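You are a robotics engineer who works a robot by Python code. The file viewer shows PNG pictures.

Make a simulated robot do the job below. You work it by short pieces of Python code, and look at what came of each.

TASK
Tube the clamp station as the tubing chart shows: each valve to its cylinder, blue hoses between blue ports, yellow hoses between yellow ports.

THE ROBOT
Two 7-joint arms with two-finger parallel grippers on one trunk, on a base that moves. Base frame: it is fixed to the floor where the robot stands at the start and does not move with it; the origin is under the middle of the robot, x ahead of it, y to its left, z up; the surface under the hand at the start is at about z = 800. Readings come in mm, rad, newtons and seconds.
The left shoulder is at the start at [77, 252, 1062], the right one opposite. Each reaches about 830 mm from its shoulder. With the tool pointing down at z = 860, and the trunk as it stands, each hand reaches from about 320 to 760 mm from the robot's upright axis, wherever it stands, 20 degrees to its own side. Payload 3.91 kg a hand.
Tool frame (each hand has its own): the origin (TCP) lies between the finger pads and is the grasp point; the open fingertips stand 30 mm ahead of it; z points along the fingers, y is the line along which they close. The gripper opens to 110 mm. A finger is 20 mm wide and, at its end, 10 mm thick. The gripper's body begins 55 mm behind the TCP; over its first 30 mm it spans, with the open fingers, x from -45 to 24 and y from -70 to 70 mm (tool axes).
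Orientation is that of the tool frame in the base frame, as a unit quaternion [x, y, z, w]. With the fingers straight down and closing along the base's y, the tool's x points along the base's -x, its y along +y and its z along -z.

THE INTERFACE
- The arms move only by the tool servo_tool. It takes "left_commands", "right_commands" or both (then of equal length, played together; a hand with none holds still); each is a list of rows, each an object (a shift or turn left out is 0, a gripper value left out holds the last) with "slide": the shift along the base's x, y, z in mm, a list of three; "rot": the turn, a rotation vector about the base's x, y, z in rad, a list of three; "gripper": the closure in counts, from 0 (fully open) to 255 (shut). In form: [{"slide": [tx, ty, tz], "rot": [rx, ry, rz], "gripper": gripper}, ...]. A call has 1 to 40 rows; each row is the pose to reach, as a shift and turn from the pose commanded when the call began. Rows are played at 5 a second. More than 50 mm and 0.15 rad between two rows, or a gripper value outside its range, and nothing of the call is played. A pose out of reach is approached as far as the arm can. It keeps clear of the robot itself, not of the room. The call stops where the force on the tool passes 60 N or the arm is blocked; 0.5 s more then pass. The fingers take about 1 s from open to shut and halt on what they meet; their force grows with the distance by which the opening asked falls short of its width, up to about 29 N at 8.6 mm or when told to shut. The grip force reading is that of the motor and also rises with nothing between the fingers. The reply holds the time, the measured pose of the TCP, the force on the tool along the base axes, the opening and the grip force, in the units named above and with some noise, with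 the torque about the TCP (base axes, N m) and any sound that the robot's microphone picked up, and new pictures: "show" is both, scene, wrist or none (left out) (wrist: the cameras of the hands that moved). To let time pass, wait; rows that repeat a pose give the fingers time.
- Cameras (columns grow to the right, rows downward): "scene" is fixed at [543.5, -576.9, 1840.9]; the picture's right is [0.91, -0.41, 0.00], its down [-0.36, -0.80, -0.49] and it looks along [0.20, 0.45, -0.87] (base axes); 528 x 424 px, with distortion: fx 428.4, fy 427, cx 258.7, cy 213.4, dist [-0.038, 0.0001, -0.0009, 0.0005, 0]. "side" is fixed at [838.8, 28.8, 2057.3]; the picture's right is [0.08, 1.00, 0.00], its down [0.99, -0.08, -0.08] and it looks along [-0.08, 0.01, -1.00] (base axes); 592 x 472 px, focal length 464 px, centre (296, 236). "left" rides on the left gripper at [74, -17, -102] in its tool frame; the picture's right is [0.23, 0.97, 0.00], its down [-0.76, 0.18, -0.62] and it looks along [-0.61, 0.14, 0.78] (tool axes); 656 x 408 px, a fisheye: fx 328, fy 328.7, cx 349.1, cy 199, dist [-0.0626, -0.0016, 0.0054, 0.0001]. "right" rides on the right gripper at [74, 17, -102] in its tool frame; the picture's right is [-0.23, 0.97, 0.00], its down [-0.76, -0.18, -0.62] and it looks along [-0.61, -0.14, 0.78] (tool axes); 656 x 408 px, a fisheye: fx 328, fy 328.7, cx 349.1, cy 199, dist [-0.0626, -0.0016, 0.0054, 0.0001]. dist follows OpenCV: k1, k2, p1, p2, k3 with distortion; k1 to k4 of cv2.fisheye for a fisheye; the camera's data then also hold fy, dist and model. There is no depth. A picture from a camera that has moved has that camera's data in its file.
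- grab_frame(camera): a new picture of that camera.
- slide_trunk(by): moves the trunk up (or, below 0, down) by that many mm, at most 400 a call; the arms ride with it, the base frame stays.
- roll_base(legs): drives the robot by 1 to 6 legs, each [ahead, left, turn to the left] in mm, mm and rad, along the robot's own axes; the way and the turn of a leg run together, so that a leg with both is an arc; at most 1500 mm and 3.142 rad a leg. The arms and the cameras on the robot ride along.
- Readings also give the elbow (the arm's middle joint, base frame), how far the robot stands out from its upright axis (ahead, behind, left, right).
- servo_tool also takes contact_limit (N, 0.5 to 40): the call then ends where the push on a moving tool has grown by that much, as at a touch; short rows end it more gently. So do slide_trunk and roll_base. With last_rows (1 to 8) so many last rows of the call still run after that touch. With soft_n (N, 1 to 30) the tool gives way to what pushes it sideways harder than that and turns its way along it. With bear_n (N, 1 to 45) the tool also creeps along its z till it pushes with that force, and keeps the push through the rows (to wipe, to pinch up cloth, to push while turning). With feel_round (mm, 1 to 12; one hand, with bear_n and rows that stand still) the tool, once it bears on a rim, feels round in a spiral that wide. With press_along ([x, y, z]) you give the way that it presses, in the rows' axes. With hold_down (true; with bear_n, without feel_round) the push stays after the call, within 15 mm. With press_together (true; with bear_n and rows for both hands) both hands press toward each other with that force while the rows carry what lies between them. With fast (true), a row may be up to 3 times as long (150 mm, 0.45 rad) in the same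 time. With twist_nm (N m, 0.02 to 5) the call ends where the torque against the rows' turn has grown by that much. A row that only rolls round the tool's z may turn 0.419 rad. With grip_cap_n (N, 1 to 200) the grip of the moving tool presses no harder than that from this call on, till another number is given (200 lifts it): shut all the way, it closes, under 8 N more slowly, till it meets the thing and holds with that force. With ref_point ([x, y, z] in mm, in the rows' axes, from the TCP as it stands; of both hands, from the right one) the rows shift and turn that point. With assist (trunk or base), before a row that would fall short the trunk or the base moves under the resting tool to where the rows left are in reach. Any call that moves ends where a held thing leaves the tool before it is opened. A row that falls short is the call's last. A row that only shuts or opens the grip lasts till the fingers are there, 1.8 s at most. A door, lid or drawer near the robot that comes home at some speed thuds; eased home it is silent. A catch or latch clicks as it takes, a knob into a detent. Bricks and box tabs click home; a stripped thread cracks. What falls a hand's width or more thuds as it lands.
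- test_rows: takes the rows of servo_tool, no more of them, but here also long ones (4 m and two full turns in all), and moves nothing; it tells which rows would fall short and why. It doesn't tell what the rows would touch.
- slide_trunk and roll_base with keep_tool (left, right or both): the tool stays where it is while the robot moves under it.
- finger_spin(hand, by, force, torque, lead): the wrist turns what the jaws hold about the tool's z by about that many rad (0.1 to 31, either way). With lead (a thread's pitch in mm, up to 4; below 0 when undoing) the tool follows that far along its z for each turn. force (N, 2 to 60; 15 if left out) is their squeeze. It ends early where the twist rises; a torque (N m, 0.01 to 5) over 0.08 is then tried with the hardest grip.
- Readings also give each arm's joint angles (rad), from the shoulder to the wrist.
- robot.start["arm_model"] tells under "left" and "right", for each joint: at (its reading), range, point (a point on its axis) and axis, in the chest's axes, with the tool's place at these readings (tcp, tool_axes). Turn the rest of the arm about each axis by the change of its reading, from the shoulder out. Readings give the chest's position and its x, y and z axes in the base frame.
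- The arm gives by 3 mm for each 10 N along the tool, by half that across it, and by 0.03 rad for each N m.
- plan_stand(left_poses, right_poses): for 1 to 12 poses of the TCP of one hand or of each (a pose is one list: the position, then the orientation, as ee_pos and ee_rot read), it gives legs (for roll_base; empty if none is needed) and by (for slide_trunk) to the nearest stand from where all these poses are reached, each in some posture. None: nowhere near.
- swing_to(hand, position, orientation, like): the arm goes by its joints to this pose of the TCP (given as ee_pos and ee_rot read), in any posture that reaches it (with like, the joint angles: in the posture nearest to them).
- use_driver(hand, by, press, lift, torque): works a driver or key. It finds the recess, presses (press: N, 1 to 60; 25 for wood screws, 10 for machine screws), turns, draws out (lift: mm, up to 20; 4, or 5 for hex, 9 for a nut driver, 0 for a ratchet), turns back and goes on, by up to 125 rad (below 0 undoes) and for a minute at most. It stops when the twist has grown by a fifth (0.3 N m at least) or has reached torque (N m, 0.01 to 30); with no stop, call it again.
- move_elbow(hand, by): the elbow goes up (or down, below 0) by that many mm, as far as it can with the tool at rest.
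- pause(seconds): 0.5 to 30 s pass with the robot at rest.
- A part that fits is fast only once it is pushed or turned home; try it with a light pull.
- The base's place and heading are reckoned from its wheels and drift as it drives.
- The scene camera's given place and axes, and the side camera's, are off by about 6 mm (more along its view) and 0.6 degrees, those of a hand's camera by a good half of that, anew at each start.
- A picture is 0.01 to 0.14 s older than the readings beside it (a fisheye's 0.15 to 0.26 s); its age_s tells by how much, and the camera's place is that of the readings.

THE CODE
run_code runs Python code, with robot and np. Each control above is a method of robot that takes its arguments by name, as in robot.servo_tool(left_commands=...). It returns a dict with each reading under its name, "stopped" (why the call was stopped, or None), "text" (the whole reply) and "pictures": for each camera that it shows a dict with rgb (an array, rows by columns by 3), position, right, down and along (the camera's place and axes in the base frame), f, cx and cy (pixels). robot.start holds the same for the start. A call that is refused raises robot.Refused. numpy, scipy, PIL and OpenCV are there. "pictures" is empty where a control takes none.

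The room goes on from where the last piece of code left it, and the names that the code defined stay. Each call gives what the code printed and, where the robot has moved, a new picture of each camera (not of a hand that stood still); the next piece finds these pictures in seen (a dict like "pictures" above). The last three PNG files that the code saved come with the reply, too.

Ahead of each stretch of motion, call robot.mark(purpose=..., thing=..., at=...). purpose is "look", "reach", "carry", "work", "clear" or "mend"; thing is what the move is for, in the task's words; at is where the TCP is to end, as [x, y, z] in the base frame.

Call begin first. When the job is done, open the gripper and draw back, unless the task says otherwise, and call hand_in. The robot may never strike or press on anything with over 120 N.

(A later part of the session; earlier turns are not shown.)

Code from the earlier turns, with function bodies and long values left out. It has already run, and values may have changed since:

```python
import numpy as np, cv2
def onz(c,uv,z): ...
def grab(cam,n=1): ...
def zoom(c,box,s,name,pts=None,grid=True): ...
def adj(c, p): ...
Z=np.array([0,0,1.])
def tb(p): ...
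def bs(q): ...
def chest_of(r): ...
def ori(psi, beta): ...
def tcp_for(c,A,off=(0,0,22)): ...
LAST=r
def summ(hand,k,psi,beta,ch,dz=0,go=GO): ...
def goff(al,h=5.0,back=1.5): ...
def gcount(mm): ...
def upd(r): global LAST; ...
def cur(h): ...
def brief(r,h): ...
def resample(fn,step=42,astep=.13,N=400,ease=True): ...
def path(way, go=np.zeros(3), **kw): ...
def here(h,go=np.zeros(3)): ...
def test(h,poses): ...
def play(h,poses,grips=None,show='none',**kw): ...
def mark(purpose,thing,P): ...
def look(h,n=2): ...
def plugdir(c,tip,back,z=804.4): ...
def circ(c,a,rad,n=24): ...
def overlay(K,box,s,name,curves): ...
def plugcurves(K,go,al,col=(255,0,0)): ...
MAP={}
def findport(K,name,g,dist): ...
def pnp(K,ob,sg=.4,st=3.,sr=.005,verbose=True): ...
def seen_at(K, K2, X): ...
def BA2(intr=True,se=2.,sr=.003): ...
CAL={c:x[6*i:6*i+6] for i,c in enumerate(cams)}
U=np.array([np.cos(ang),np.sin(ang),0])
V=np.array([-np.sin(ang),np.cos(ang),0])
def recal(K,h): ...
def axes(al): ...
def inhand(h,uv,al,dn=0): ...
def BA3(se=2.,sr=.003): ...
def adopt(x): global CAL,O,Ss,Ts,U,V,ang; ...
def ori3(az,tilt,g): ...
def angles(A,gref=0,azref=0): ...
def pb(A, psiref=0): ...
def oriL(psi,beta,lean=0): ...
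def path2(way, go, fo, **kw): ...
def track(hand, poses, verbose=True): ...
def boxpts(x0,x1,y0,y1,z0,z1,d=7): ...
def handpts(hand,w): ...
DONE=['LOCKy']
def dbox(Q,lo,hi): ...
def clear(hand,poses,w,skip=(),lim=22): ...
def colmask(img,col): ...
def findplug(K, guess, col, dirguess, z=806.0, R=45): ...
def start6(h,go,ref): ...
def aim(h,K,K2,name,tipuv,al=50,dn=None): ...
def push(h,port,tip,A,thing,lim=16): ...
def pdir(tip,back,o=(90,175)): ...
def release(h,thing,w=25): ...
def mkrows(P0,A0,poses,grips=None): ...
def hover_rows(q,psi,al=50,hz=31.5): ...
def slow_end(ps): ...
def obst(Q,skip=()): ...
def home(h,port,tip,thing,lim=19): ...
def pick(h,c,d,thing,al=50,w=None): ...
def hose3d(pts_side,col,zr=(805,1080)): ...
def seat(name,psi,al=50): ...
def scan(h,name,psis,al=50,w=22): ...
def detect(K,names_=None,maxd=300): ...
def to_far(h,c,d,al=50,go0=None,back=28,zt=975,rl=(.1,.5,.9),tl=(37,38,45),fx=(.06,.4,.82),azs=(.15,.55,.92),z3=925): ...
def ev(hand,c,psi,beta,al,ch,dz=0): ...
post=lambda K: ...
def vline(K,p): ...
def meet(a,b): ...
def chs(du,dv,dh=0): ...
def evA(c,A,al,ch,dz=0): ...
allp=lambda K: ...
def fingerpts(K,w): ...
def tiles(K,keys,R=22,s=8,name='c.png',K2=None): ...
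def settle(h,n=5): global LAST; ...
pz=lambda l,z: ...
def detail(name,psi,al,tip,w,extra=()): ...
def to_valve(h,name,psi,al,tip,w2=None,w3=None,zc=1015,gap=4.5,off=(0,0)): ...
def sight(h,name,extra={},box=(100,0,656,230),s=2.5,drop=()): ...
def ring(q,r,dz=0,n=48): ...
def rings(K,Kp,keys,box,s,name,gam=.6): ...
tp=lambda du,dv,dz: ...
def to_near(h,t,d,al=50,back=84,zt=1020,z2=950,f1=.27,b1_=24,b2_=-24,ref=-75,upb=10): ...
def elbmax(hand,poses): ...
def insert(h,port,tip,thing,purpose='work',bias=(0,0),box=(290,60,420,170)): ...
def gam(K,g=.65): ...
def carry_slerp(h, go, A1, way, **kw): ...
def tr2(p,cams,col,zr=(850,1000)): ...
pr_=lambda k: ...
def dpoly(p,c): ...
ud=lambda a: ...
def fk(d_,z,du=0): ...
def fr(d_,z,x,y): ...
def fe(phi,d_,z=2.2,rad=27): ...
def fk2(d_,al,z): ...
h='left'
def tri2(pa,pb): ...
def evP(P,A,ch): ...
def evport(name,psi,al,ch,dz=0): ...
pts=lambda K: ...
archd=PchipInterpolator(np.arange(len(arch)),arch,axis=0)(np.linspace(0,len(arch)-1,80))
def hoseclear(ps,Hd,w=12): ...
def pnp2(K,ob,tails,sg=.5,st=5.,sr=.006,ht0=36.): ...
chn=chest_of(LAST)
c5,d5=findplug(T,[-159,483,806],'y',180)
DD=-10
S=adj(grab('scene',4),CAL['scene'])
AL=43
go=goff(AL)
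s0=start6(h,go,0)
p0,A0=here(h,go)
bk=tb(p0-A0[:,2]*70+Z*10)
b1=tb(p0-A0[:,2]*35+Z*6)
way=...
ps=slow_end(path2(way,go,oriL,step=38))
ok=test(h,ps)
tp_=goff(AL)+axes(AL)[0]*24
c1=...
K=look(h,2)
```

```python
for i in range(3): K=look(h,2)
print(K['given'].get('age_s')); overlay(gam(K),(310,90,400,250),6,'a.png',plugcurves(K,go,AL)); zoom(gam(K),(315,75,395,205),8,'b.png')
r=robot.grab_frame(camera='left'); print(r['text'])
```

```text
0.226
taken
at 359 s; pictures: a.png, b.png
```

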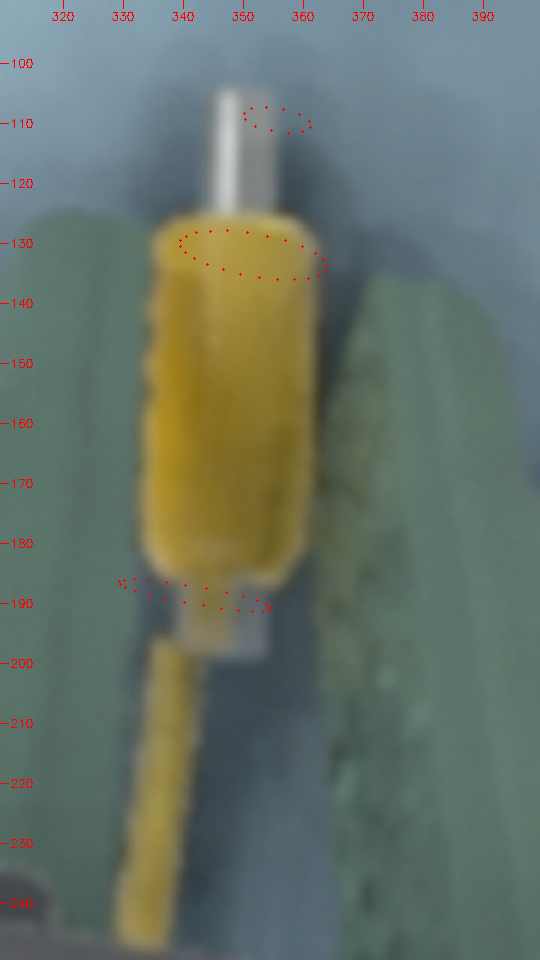

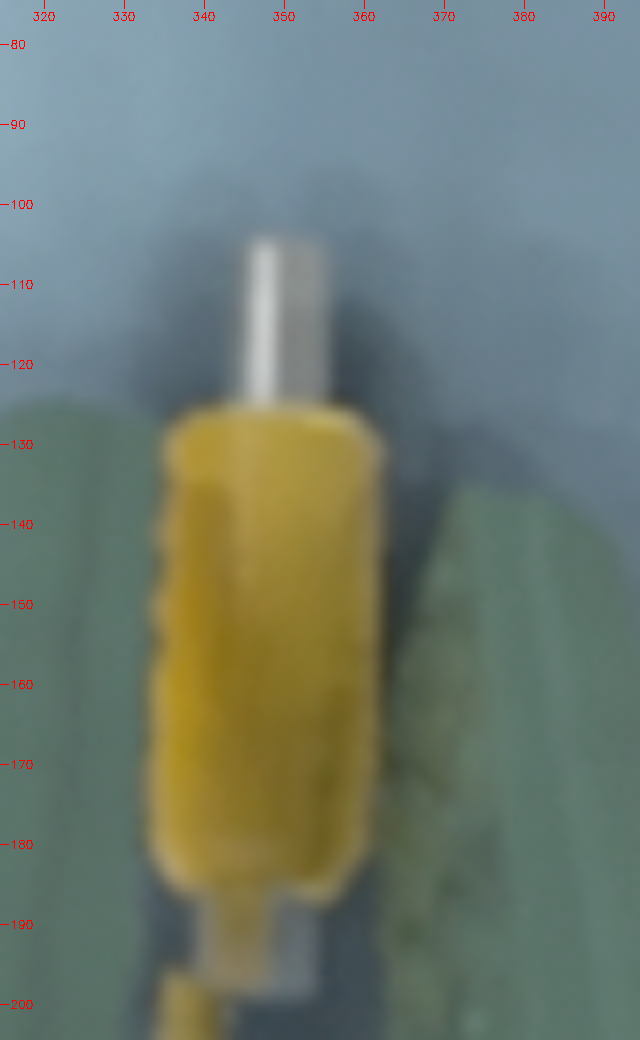

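```python
chn=chest_of(LAST); tip=goff(AL)+axes(AL)[0]*26; q=np.array(MAP['CLAMPy'])
for PSI in (-90,):
    A1=ori(PSI,90-AL); e=tb(bs(q)+Z*6-A1@tip+A1@go); s0=start6(h,go,0)
    way=[s0,[s0[0]+1,s0[1]-4,832,-9,-40,0],[-142,405,895,-25,-22,0],[-118,295,940,-58,8,0],[e[0]-2,e[1]+18,935,-84,39,0],[e[0],e[1],e[2]+12,PSI,90-AL,0],[*e,PSI,90-AL,0]]
    ps=slow_end(path2(way,go,oriL,step=38)); test(h,ps); track(h,ps); print(elbmax(h,ps)); clear(h,ps,12,['CLAMPy'],30); print(hoseclear(ps,archd,12)); print(detail('CLAMPy',PSI,AL,tip,24))
```

```text
test 20 every row is in reach
0: elb [-299.  464. 1127.] mg 0.18 jump 0.53 q [ 1.2  1.5 -1.2  1.4  1.6 -1.8 -0. ]
3: elb [-333.  470. 1209.] mg 0.42 jump 0.13 q [ 0.8  1.8 -0.8  1.9  1.7 -1.6  0. ]
6: elb [-357.  462. 1260.] mg 0.39 jump 0.08 q [ 0.8  2.  -0.7  2.1  1.7 -1.3 -0.1]
9: elb [-383.  463. 1267.] mg 0.27 jump 0.10 q [ 1.   2.  -0.8  2.2  1.8 -1.1 -0.3]
12: elb [-392.  463. 1269.] mg 0.26 jump 0.16 q [ 1.   2.  -0.9  2.2  2.  -0.9 -0.7]
15: elb [-371.  464. 1260.] mg 0.36 jump 0.21 q [ 0.9  2.  -0.9  2.2  2.4 -0.8 -1.4]
18: elb [-340.  472. 1208.] mg 0.28 jump 0.03 q [ 0.9  1.8 -0.9  2.   2.6 -0.8 -1.7]
19: elb [-338.  472. 1206.] mg 0.28 jump 0.01 q [ 0.8  1.8 -0.9  2.   2.6 -0.8 -1.7]
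elbow v 472 (bound 486) margin 0.18 n 20
clearance {('fing', 'table'): (19.8, 0), ('body', 'wall'): (18.5, 0)}
{}
{}
at 359 s; pictures: scene, side
```

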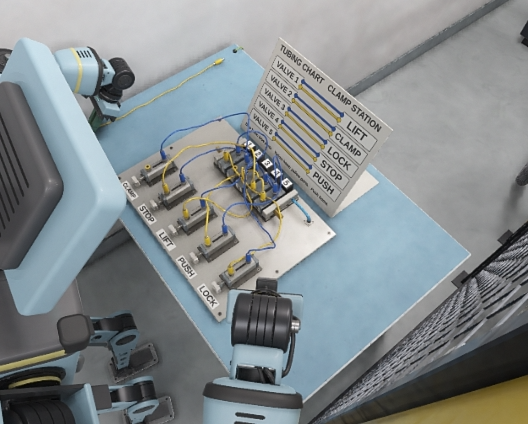

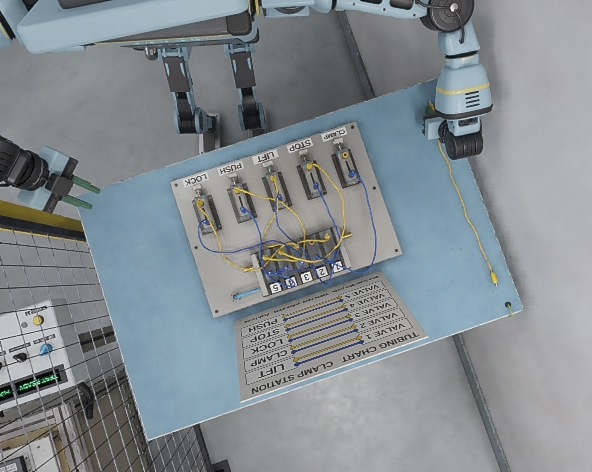

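```python
mark('carry','yellow hose',ps[-1][0]); r=play(h,ps)
K,K2,ob=sight(h,'CLAMPy'); print(ob)
```

```text
t 363.8 stop: None | tcp [-101.9  222.2  910.2] F [-0.5, -0.4, -0.5]  w 11.8 gf 29.1 elb [-365.  482. 1142.] q [ 1.94  1.76 -1.86  2.02  2.29 -0.96 -1.45] chest z 1158.0
   >> left joints allow a turn about the tool's z of: [1.571, -4.538]
   err [ 0.4 -1.1  0. ] [0.004 0.005 0.002]
settled by [ 1.06 -0.31  0.8 ] [ 0.0011 -0.0014 -0.0019] sd [0. 0. 0.]
settled by [0. 0. 0.] [ 0. -0. -0.] sd [0. 0. 0.]
pnp shift [-0.21  0.06 -0.2 ] rot [ 0.0001 -0.0001 -0.    ] {'CLAMPy': [-0.0, -0.0]}
{'CLAMPy': array([356.79316462,  96.63919111])}
at 364 s; pictures: scene, left, side, b.png, a.png
```

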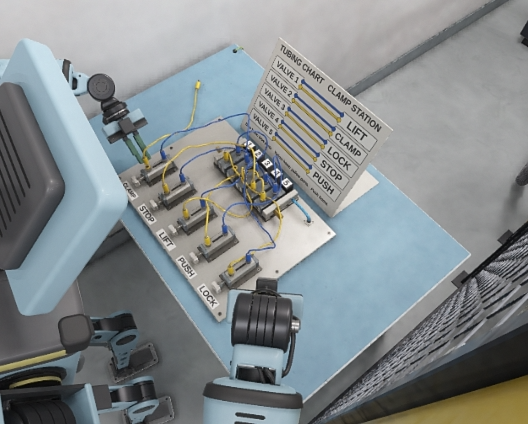

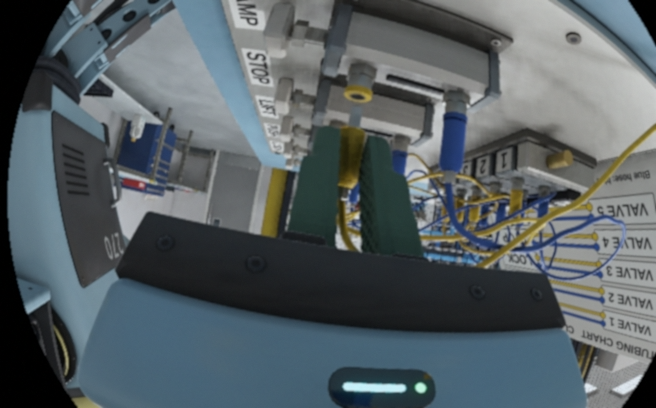

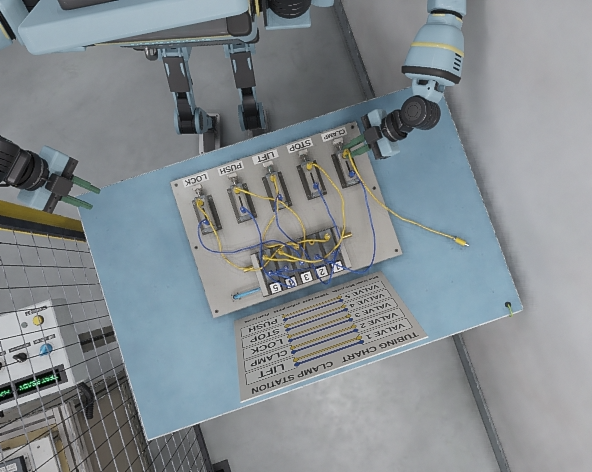

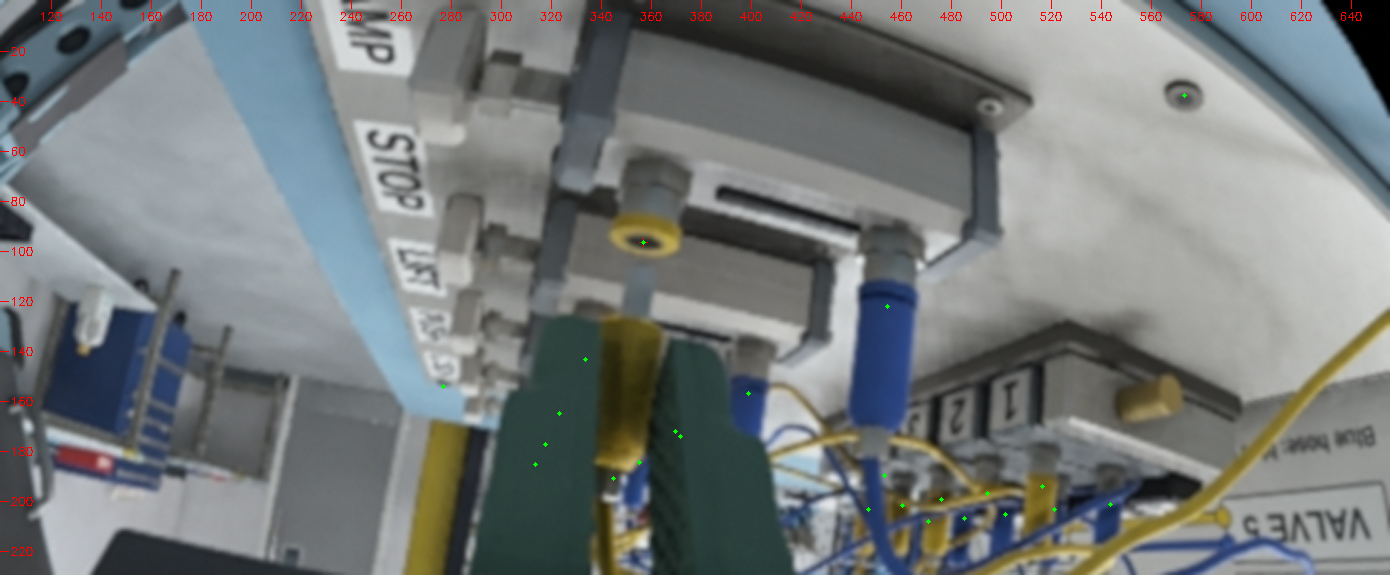

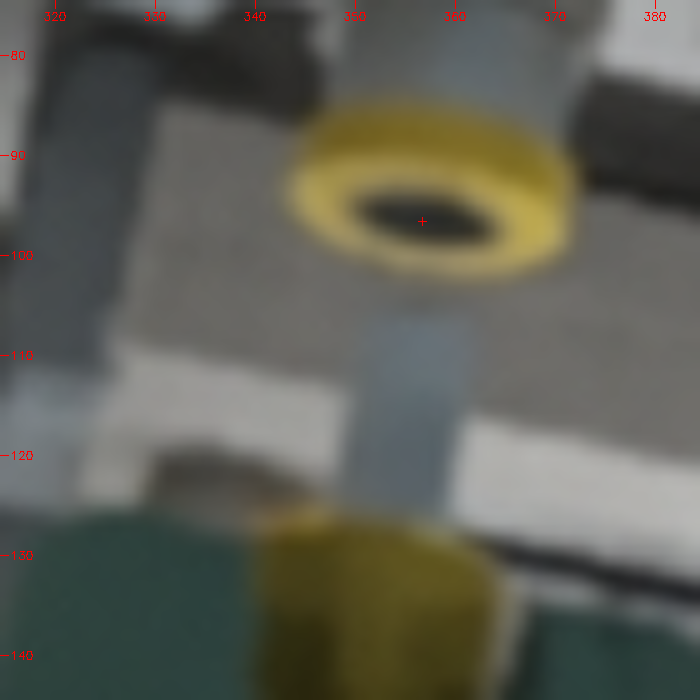

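```python
K=look(h,6); zoom(gam(K),(425,95,485,200),9,'b.png'); zoom(gam(K),(555,20,595,55),14,'c.png')
K2=pnp(K,{'CLAMPy':(356.9,96.6),'sml':(573.2,37.9)})
port,tip=aim(h,K,K2,'CLAMPy',(356.4,107.4),AL)
overlay(gam(K),(310,75,400,205),7,'a.png',plugcurves(K,tip-axes(AL)[0]*26,AL))
```

```text
pnp shift [-0.31  0.33 -0.08] rot [-0.      0.0003 -0.001 ] {'CLAMPy': [0.0, 0.0], 'sml': [0.0, -0.0]}
tip in tool [15.03  0.22 46.76] tip - port [ 0.9  -1.7   5.15]
at 364 s; pictures: b.png, c.png, a.png
```

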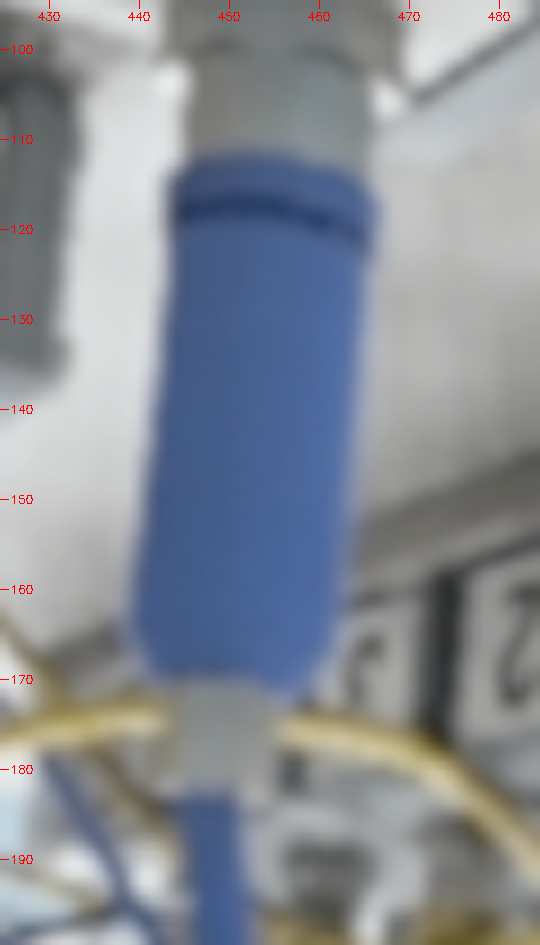

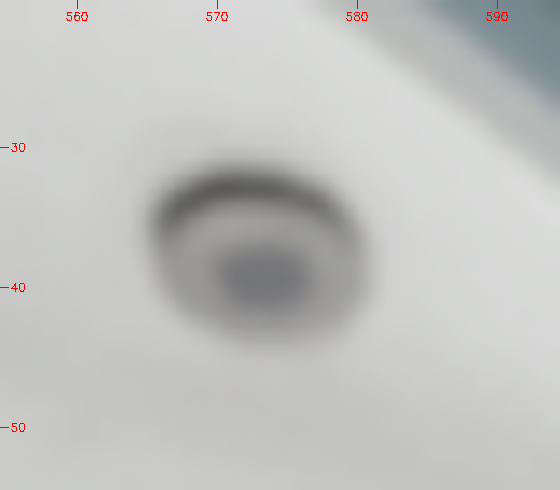

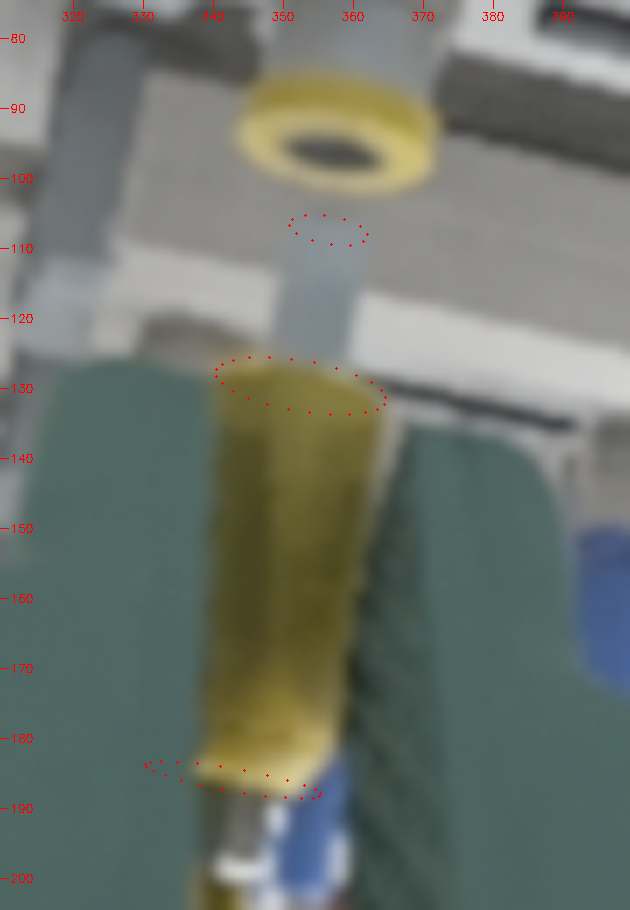

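```python
zoom(gam(K,.55),(320,170,385,255),11,'a.png')
T=adj(grab('side',6),CAL['side']); S=adj(grab('scene',6),CAL['scene'])
zoom(gam(T,.8),(325,120,405,200),10,'b.png'); zoom(gam(S,.8),(110,110,190,185),10,'c.png')
```

```text
at 364 s; pictures: a.png, b.png, c.png
```

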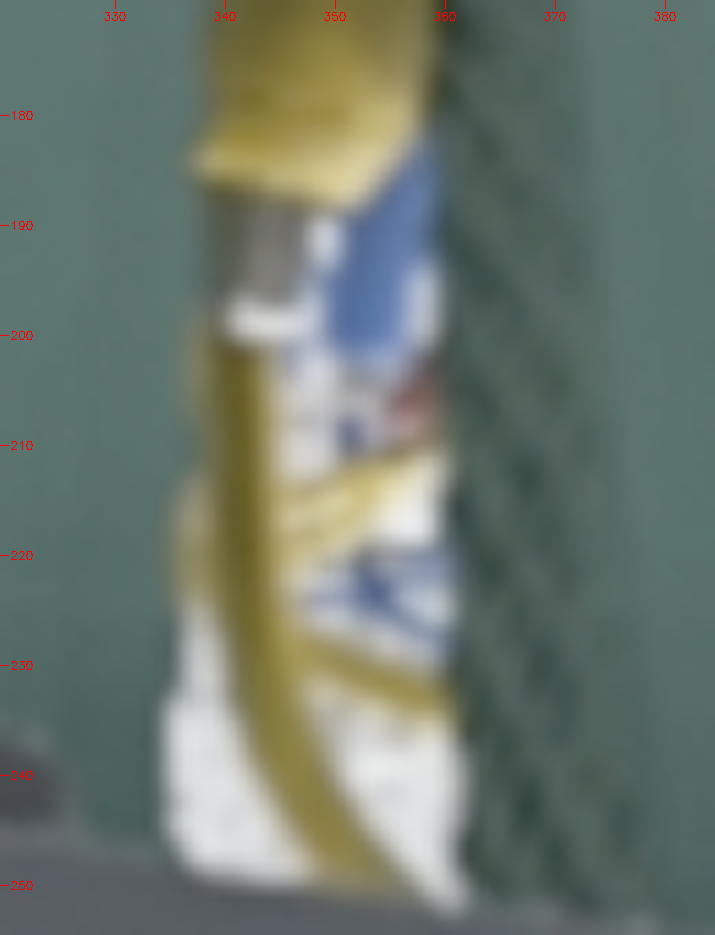

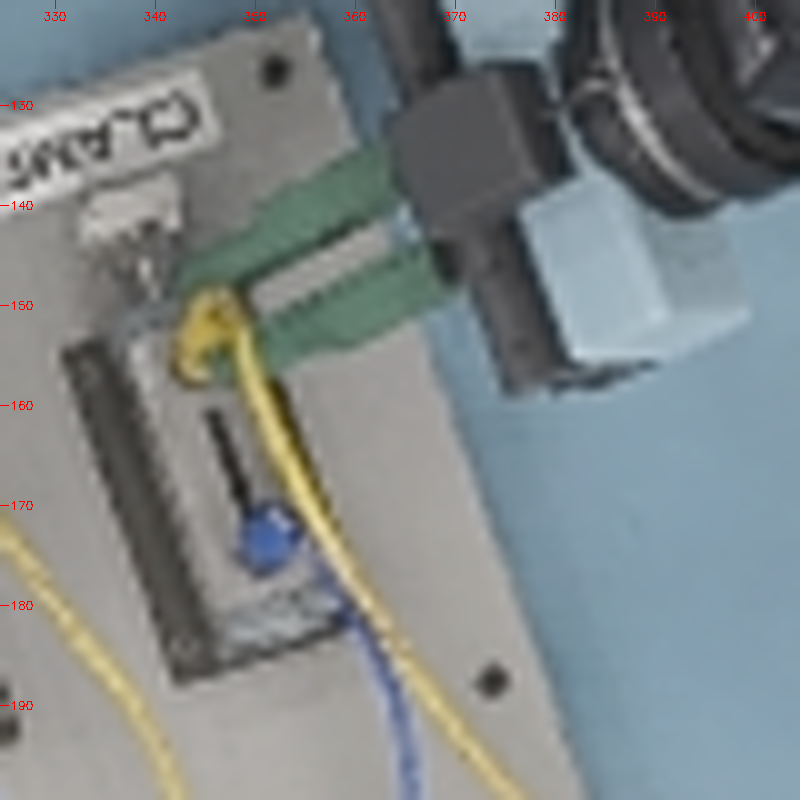

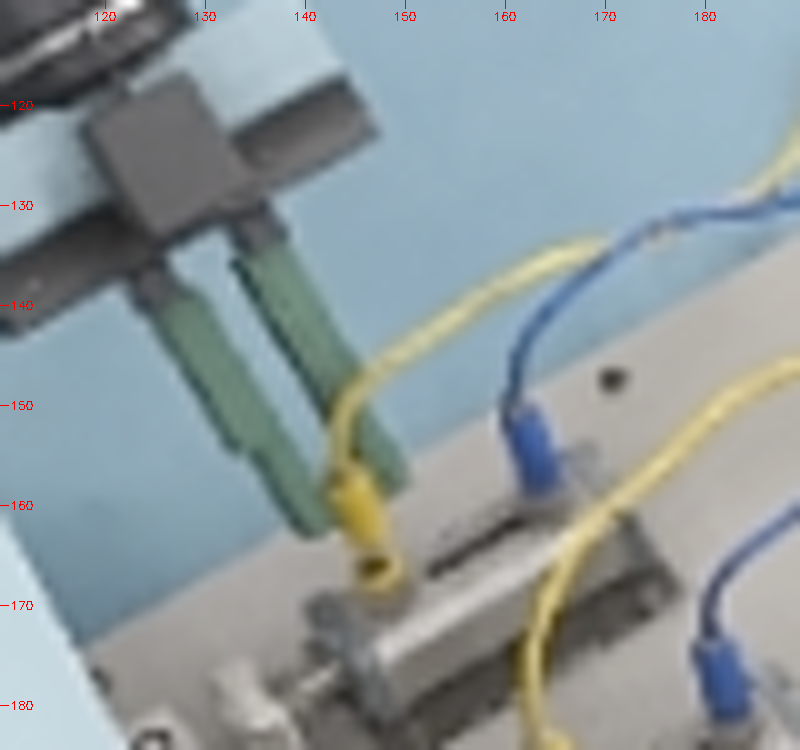

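```python
snap,K=insert(h,port,tip,'yellow hose',box=(290,50,420,170))
if snap: DONE.append('CLAMPy')
```

```text
t 365.6 stop: stopped in row 7 (left hand): the force on the tool changed by as much as was asked; the commanded pose now lies on the row's line, as far along as the tool got | tcp [-103.4  225.1  905.9] F [-0.7, 1.5, 1.0]  w 11.8 gf 29.1 elb [-364.  484. 1143.] q [ 1.94  1.76 -1.87  2.01  2.31 -0.96 -1.48] chest z 1158.0
   >> left joints allow a turn about the tool's z of: [1.571, -4.538]
   >> stopped in row 7 (left hand): the force on the tool changed by as much as was asked; the commanded pose now lies on the row's line, as far along as the tool got
tip - port [-1.6   1.39  0.21]
SNAP False
at 366 s; pictures: scene, left, side, a.png
```

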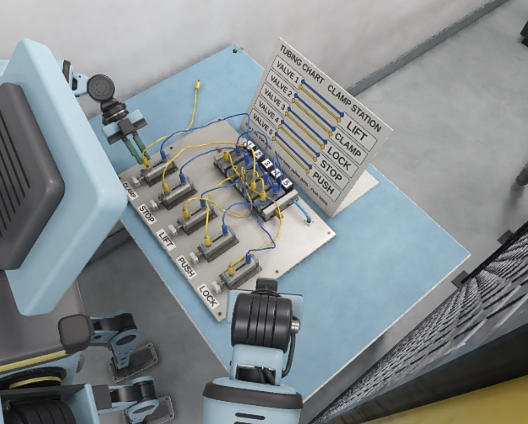

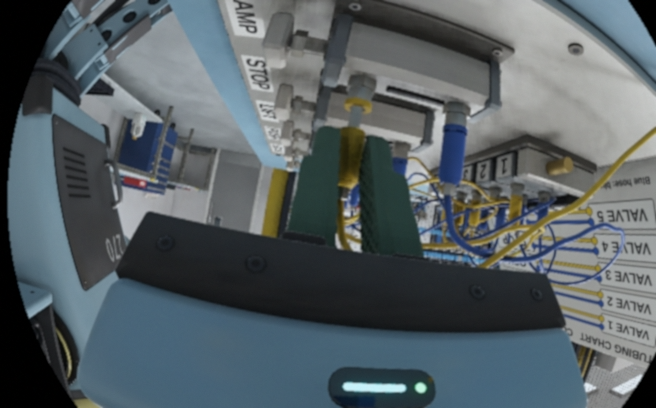

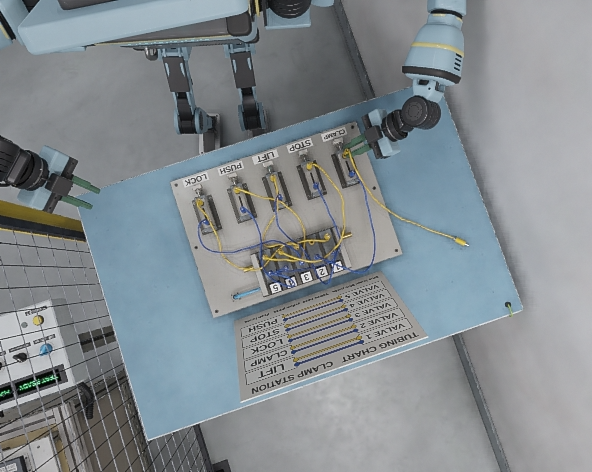

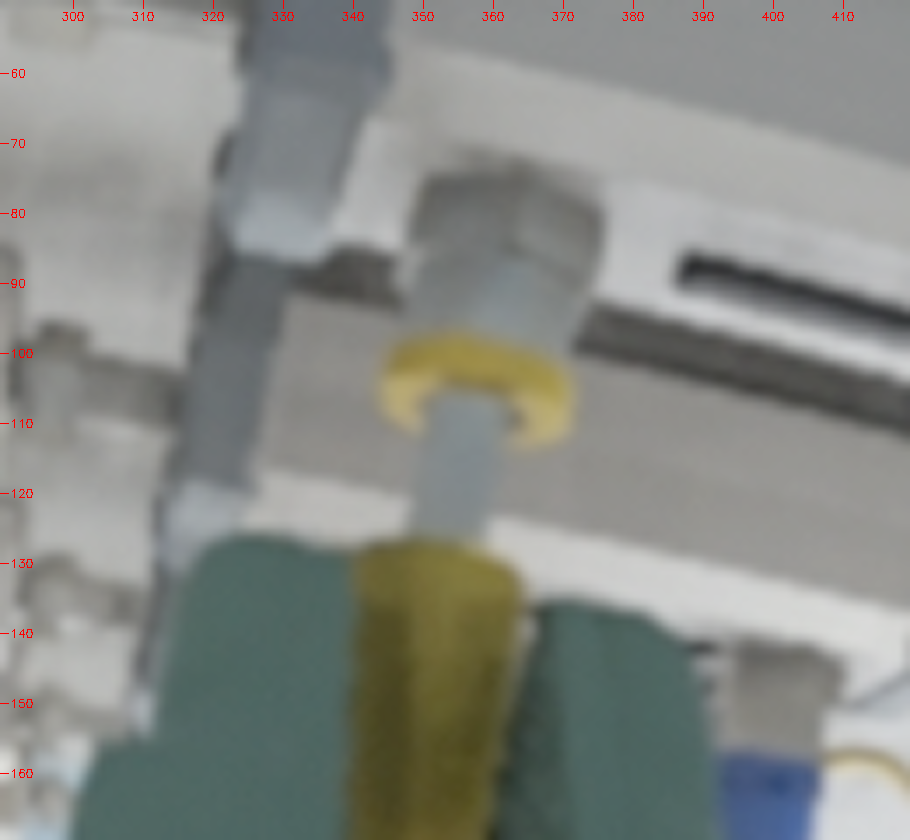

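```python
settle(h,2); K=look(h,6); zoom(gam(K),(335,85,385,135),16,'a.png'); zoom(gam(K),(555,30,595,65),14,'c.png'); print(tb(here(h,tip)[0])-tb(port))
```

```text
settled by [-0.12 -0.7  -1.36] [-0.001  -0.0022 -0.0016] sd [0. 0. 0.]
[-1.84149624  0.68417731 -1.11656455]
at 366 s; pictures: a.png, c.png
```

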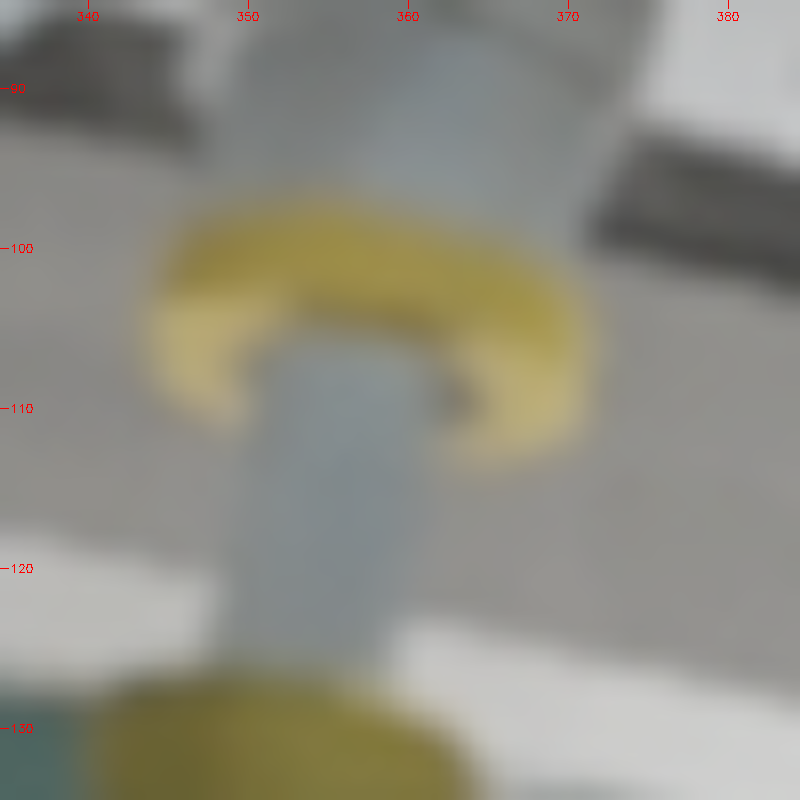

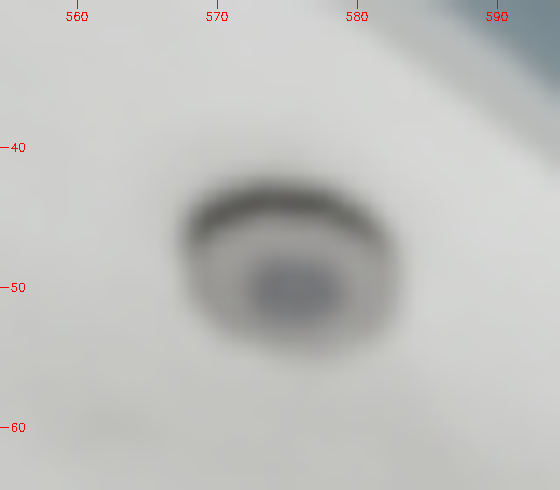

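```python
mark('mend','yellow hose',tcp_for(port-Z*12,cur(h)[1],tip))
sh=U*0.9-V*1.4
rows=[{'slide':list(map(float,sh*f+Z*z))} for f,z in ((.6,1.2),(1,1.2),(1,0),(1,-2),(1,-4.5),(1,-7),(1,-9))]
r=upd(robot.servo_tool(left_commands=rows,contact_limit=9)); brief(r,h)
d=tb(here(h,tip)[0])-tb(port); print('tip - port',d.round(2)); snap=False
if d[2]<-3.5:
    mark('work','yellow hose',tcp_for(port-Z*12,cur(h)[1],tip)); snap=home(h,port,tip,'yellow hose')
K=look(h,2); zoom(gam(K),(290,50,420,170),7,'a.png'); print('SNAP',snap)
if snap: DONE.append('CLAMPy')
```

```text
t 367.3 stop: None | tcp [-102.8  222.7  900.5] F [-1.7, 0.1, 6.5]  w 11.7 gf 28.9 elb [-360.  481. 1142.] q [ 1.92  1.74 -1.87  2.    2.31 -0.94 -1.49] chest z 1159.1
   >> left joints allow a turn about the tool's z of: [1.571, -4.538]
tip - port [-1.19 -0.99 -5.2 ]
t 368.8 stop: stopped in row 5 (left hand): the force on the tool changed by as much as was asked; the commanded pose now lies on the row's line, as far along as the tool got | tcp [-103.2  223.   893.1] F [-2.4, 0.8, 3.6]  w 11.7 gf 29.1 elb [-357.  483. 1144.] q [ 1.91  1.73 -1.88  1.99  2.32 -0.93 -1.51] chest z 1159.0
   >> left joints allow a turn about the tool's z of: [1.571, -4.538]
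   >> heard: snap
   >> stopped in row 5 (left hand): the force on the tool changed by as much as was asked; the commanded pose now lies on the row's line, as far along as the tool got
tip - port [ -1.75  -0.76 -12.56]
SNAP True
at 369 s; pictures: scene, left, side, a.png
```

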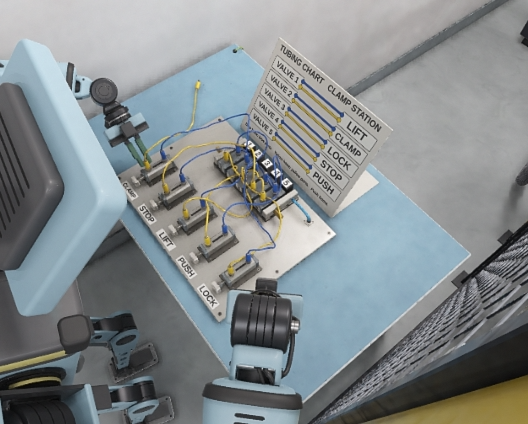

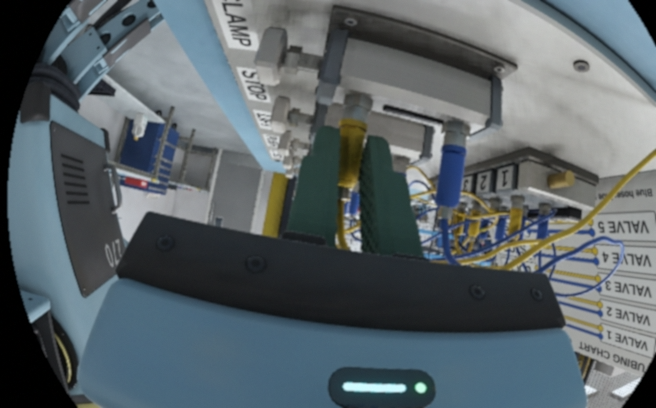

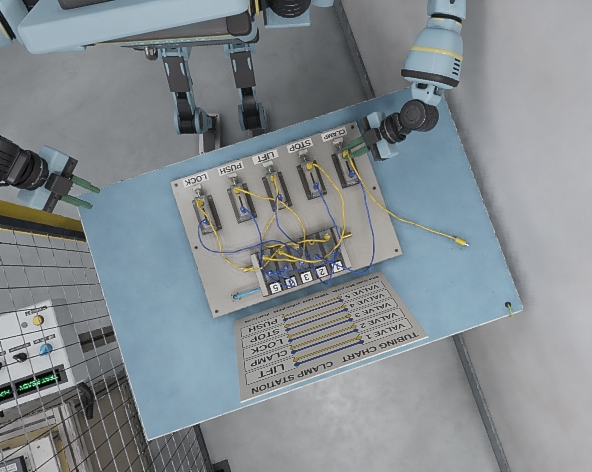

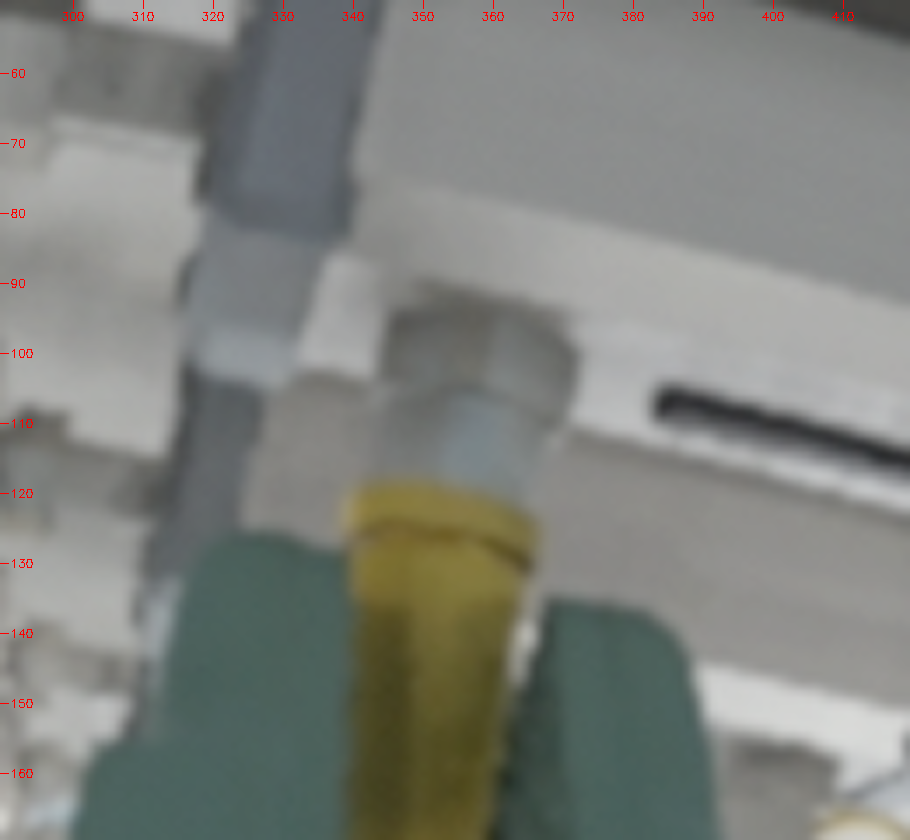

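```python
r=release(h,'yellow hose',24); brief(r,h); chn=chest_of(LAST)
T=adj(grab('side',6),CAL['side']); S=adj(grab('scene',6),CAL['scene'])
c,d=findplug(T,tb(onz(T,(461,241),806)[0]),'y',45)
zoom(gam(T,.75),(275,205,385,295),9,'a.png',pts(T)); zoom(gam(S,.75),(195,105,295,205),10,'b.png',pts(S))
KR=look('right',4); zoom(gam(KR,.75),(395,115,515,215),8,'c.png',pts(KR))
for al in (48,52,55):
    tp_=goff(al)+axes(al)[0]*24
    print(al,evA(c,ori3(d,al,180),al,chn))
    for p in (0,-10,-20,-86,-100,-115): print('   ',p,evport('2y',p,al,chn),detail('2y',p,al,tp_,20))
```

```text
t 369.8 stop: None | tcp [-103.1  223.   893.1] F [0.9, -0.9, 0.2] [-0.12, -0.42, 0.04] w 24.6 gf 0.0 elb [-355.  481. 1143.] q [ 1.91  1.74 -1.88  1.99  2.32 -0.93 -1.51] chest z 1159.0
   >> left joints allow a turn about the tool's z of: [1.571, -4.538]
plug at [212.3 430.3] dir 46.8 / 45.6 len 28.6 wid 13.8
48 1.02/304-374
    0 0.47/104-336 {'f:3y': 10.8, 'f:1y': 10.8, 'f:valves': 10.1, 'c:LIFTb': 15.7}
    -10 0.45/147-357 {'f:3y': 14.9, 'f:1y': 7.9, 'f:valves': 10.1}
    -20 0.46/189-374 {'f:3y': 14.9, 'f:1y': 6.0, 'f:valves': 10.1, 'c:STOPb': 13.2}
    -86 0.95/254-370 {'f:1y': 1.5, 'f:1b': 11.4, 'f:2b': 12.3, 'f:valves': 10.1}
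    -100 0.77/231-345 {'f:1y': -2.1, 'f:1b': 4.1, 'f:2b': 7.9, 'f:valves': 10.1}
    -115 0.63/226-307 {'f:1y': -3.0, 'f:1b': 7.1, 'f:2b': 4.6, 'f:valves': 10.1}
52 1.00/301-374
    0 0.50/103-334 {'f:3y': 10.2, 'f:1y': 10.2, 'f:valves': 10.4}
    -10 0.49/144-353 {'f:3y': 14.0, 'f:1y': 7.9, 'f:valves': 10.4}
    -20 0.49/163-368 {'f:3y': 14.9, 'f:1y': 6.0, 'f:valves': 10.4}
    -86 0.95/245-366 {'f:1y': 2.4, 'f:1b': 11.5, 'f:2b': 11.6, 'f:valves': 10.4}
    -100 0.79/223-342 {'f:1y': 0.0, 'f:1b': 6.3, 'f:2b': 7.9, 'f:valves': 10.4}
    -115 0.65/221-308 {'f:1y': -1.9, 'f:1b': 10.3, 'f:2b': 4.6, 'f:valves': 10.4}
55 0.99/298-374
    0 0.53/102-332 {'f:3y': 9.8, 'f:1y': 9.8, 'f:valves': 10.7}
    -10 0.51/142-350 {'f:3y': 13.3, 'f:1y': 7.9, 'f:valves': 10.7}
    -20 0.52/160-364 {'f:3y': 14.9, 'f:1y': 6.0, 'f:valves': 10.7}
    -86 0.97/239-362 {'f:1y': 3.5, 'f:1b': 11.8, 'f:2b': 11.0, 'f:valves': 10.7}
    -100 0.82/217-340 {'f:1y': 1.6, 'f:1b': 8.2, 'f:2b': 7.9, 'f:valves': 10.7}
    -115 0.68/217-309 {'f:1y': -1.1, 'f:1b': 12.5, 'f:2b': 4.6, 'f:valves': 10.7}
at 370 s; pictures: scene, left, side, a.png, b.png, c.png
```

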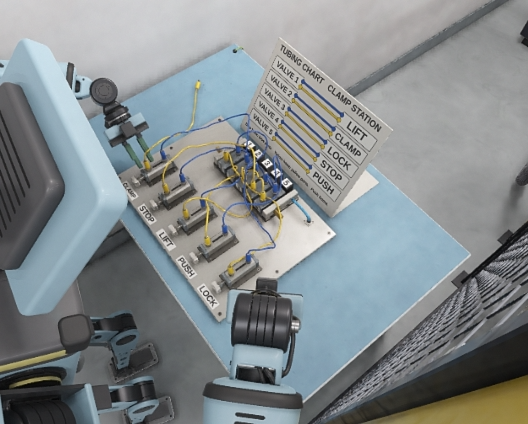

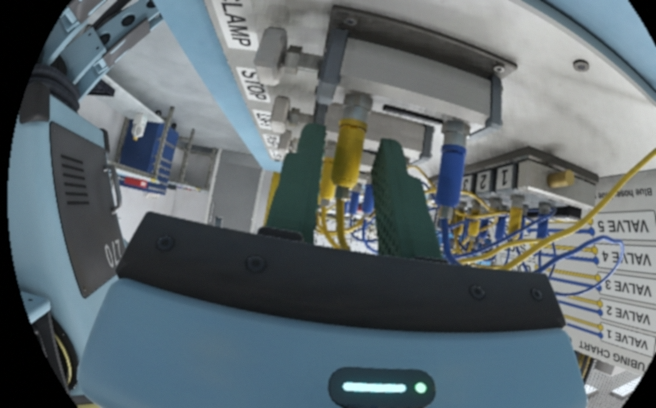

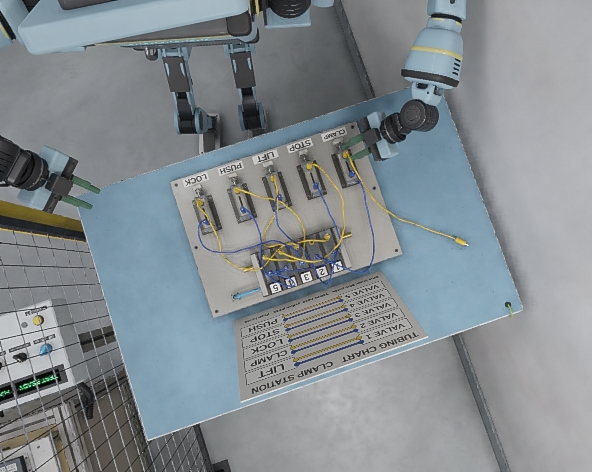

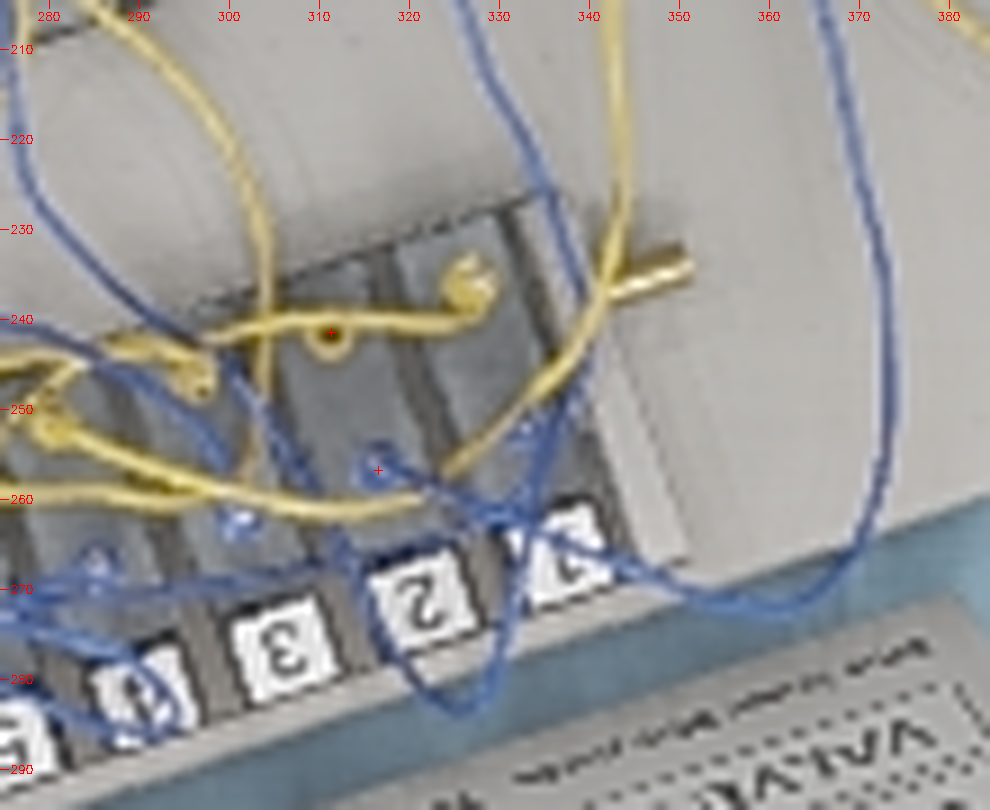

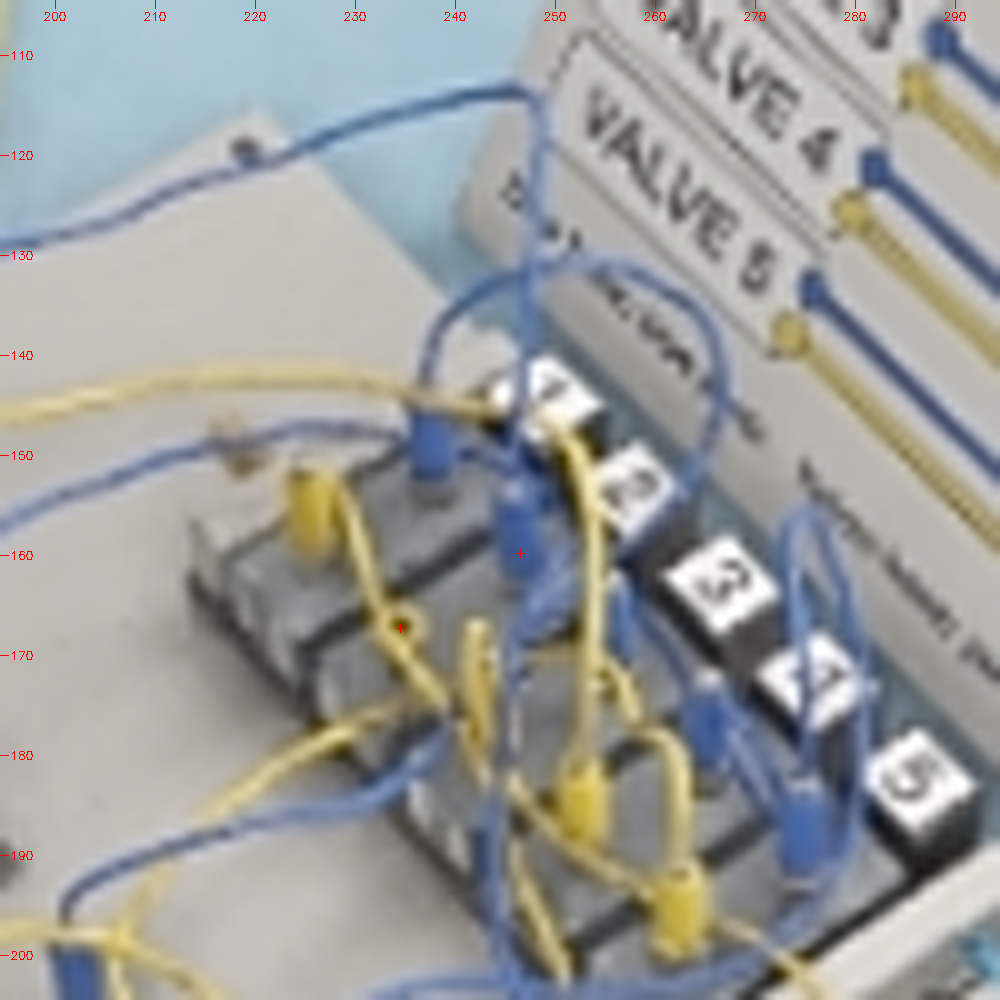

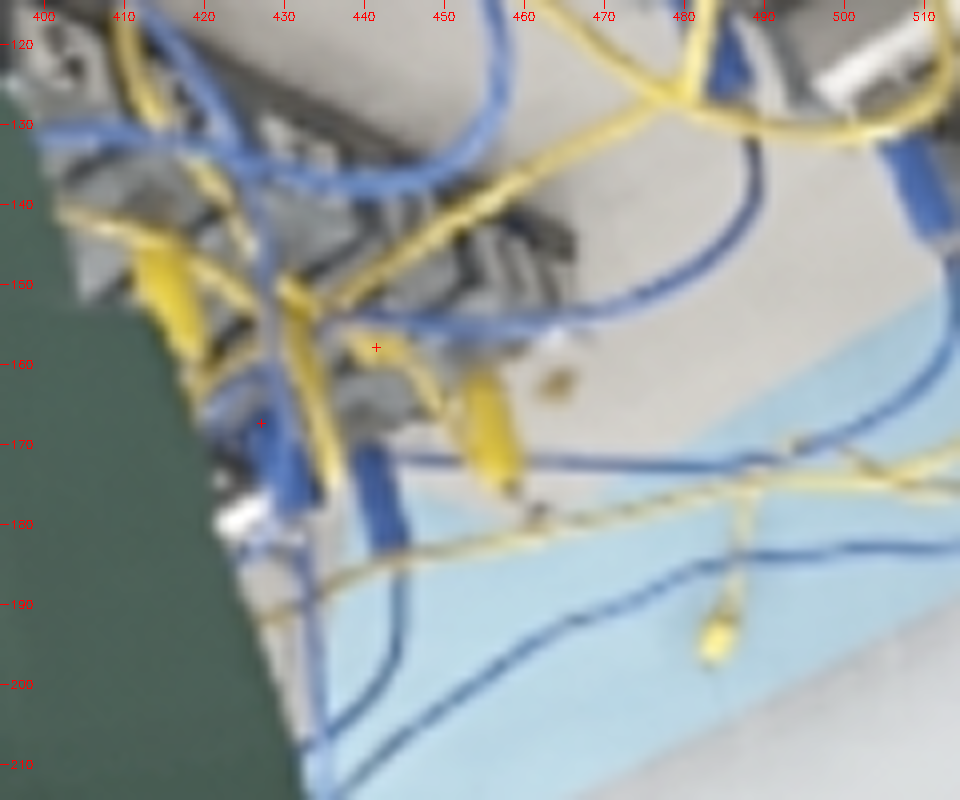

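```python
AL=54; go=goff(AL); s0=start6(h,go,-90); p0,A0=here(h,go); bk=tb(p0-A0[:,2]*34+Z*6); print(np.round(s0,1),bk)
c=c-np.array([np.cos(np.radians(d)),np.sin(np.radians(d)),0])*2
way=[s0,[*bk,s0[3],s0[4]-4,0],[-50,270,950,-98,24,0],[90,355,945,-120,-22,0],[185,412,880,d-180+2,-48,0],[c[0],c[1],834,d-180,-AL,0]]
ps=path2(way,go,oriL); test(h,ps); track(h,ps); print(elbmax(h,ps)); clear(h,ps,24,['CLAMPy'],35)
for p in [(349,156),(354,170),(363,182),(375,197),(390,213),(405,221),(430,230)]: tr2(p,[S],'y',(800,1000))
```

```text
[-103.3  199.6  878.7  -89.7   47.1   -0.6] [-103.06315341  224.51531424  907.86745542]
test 17 every row is in reach
0: elb [-370.  484. 1153.] mg 0.51 jump 0.14 q [ 1.8  1.8 -1.7  2.   2.3 -1.  -1.5]
3: elb [-330.  476. 1163.] mg 0.64 jump 0.30 q [ 1.5  1.7 -1.2  1.9  2.  -1.4 -1.3]
4: elb [-309.  470. 1163.] mg 0.57 jump 0.74 q [ 0.8  1.6 -0.4  1.8  1.9 -1.4 -1.3]
6: elb [-267.  449. 1102.] mg 0.24 jump 0.17 q [ 1.1  1.4 -0.4  1.7  1.5 -1.8 -1.3]
9: elb [-228.  419. 1074.] mg 0.13 jump 0.14 q [ 1.2  1.2 -0.5  1.6  1.1 -1.9 -1.6]
12: elb [-216.  403. 1053.] mg 0.33 jump 0.14 q [ 1.2  1.1 -0.6  1.6  0.6 -1.7 -1.8]
15: elb [-209.  380. 1016.] mg 0.79 jump 0.16 q [ 1.1  1.  -0.7  1.3  0.3 -1.2 -1.8]
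16: elb [-206.  373. 1011.] mg 0.86 jump 0.07 q [ 1.2  1.  -0.7  1.2  0.2 -1.1 -1.8]
elbow v 485 (bound 485) margin 0.12 n 17
clearance {('fing', 'plugs'): (27.4, 0), ('fing', 'table'): (28.5, 16)}
y (349, 156) [[-95.0, 210.0, 857.0], [-82.0, 197.0, 923.0]]
y (354, 170) [[-43.0, 195.0, 930.0]]
y (363, 182) []
y (375, 197) []
y (390, 213) [[81.0, 269.0, 830.0]]
y (405, 221) [[115.0, 294.0, 852.0], [119.0, 257.0, 989.0]]
y (430, 230) [[158.0, 353.0, 838.0], [158.0, 329.0, 912.0]]
at 370 s; pictures: scene, side
```

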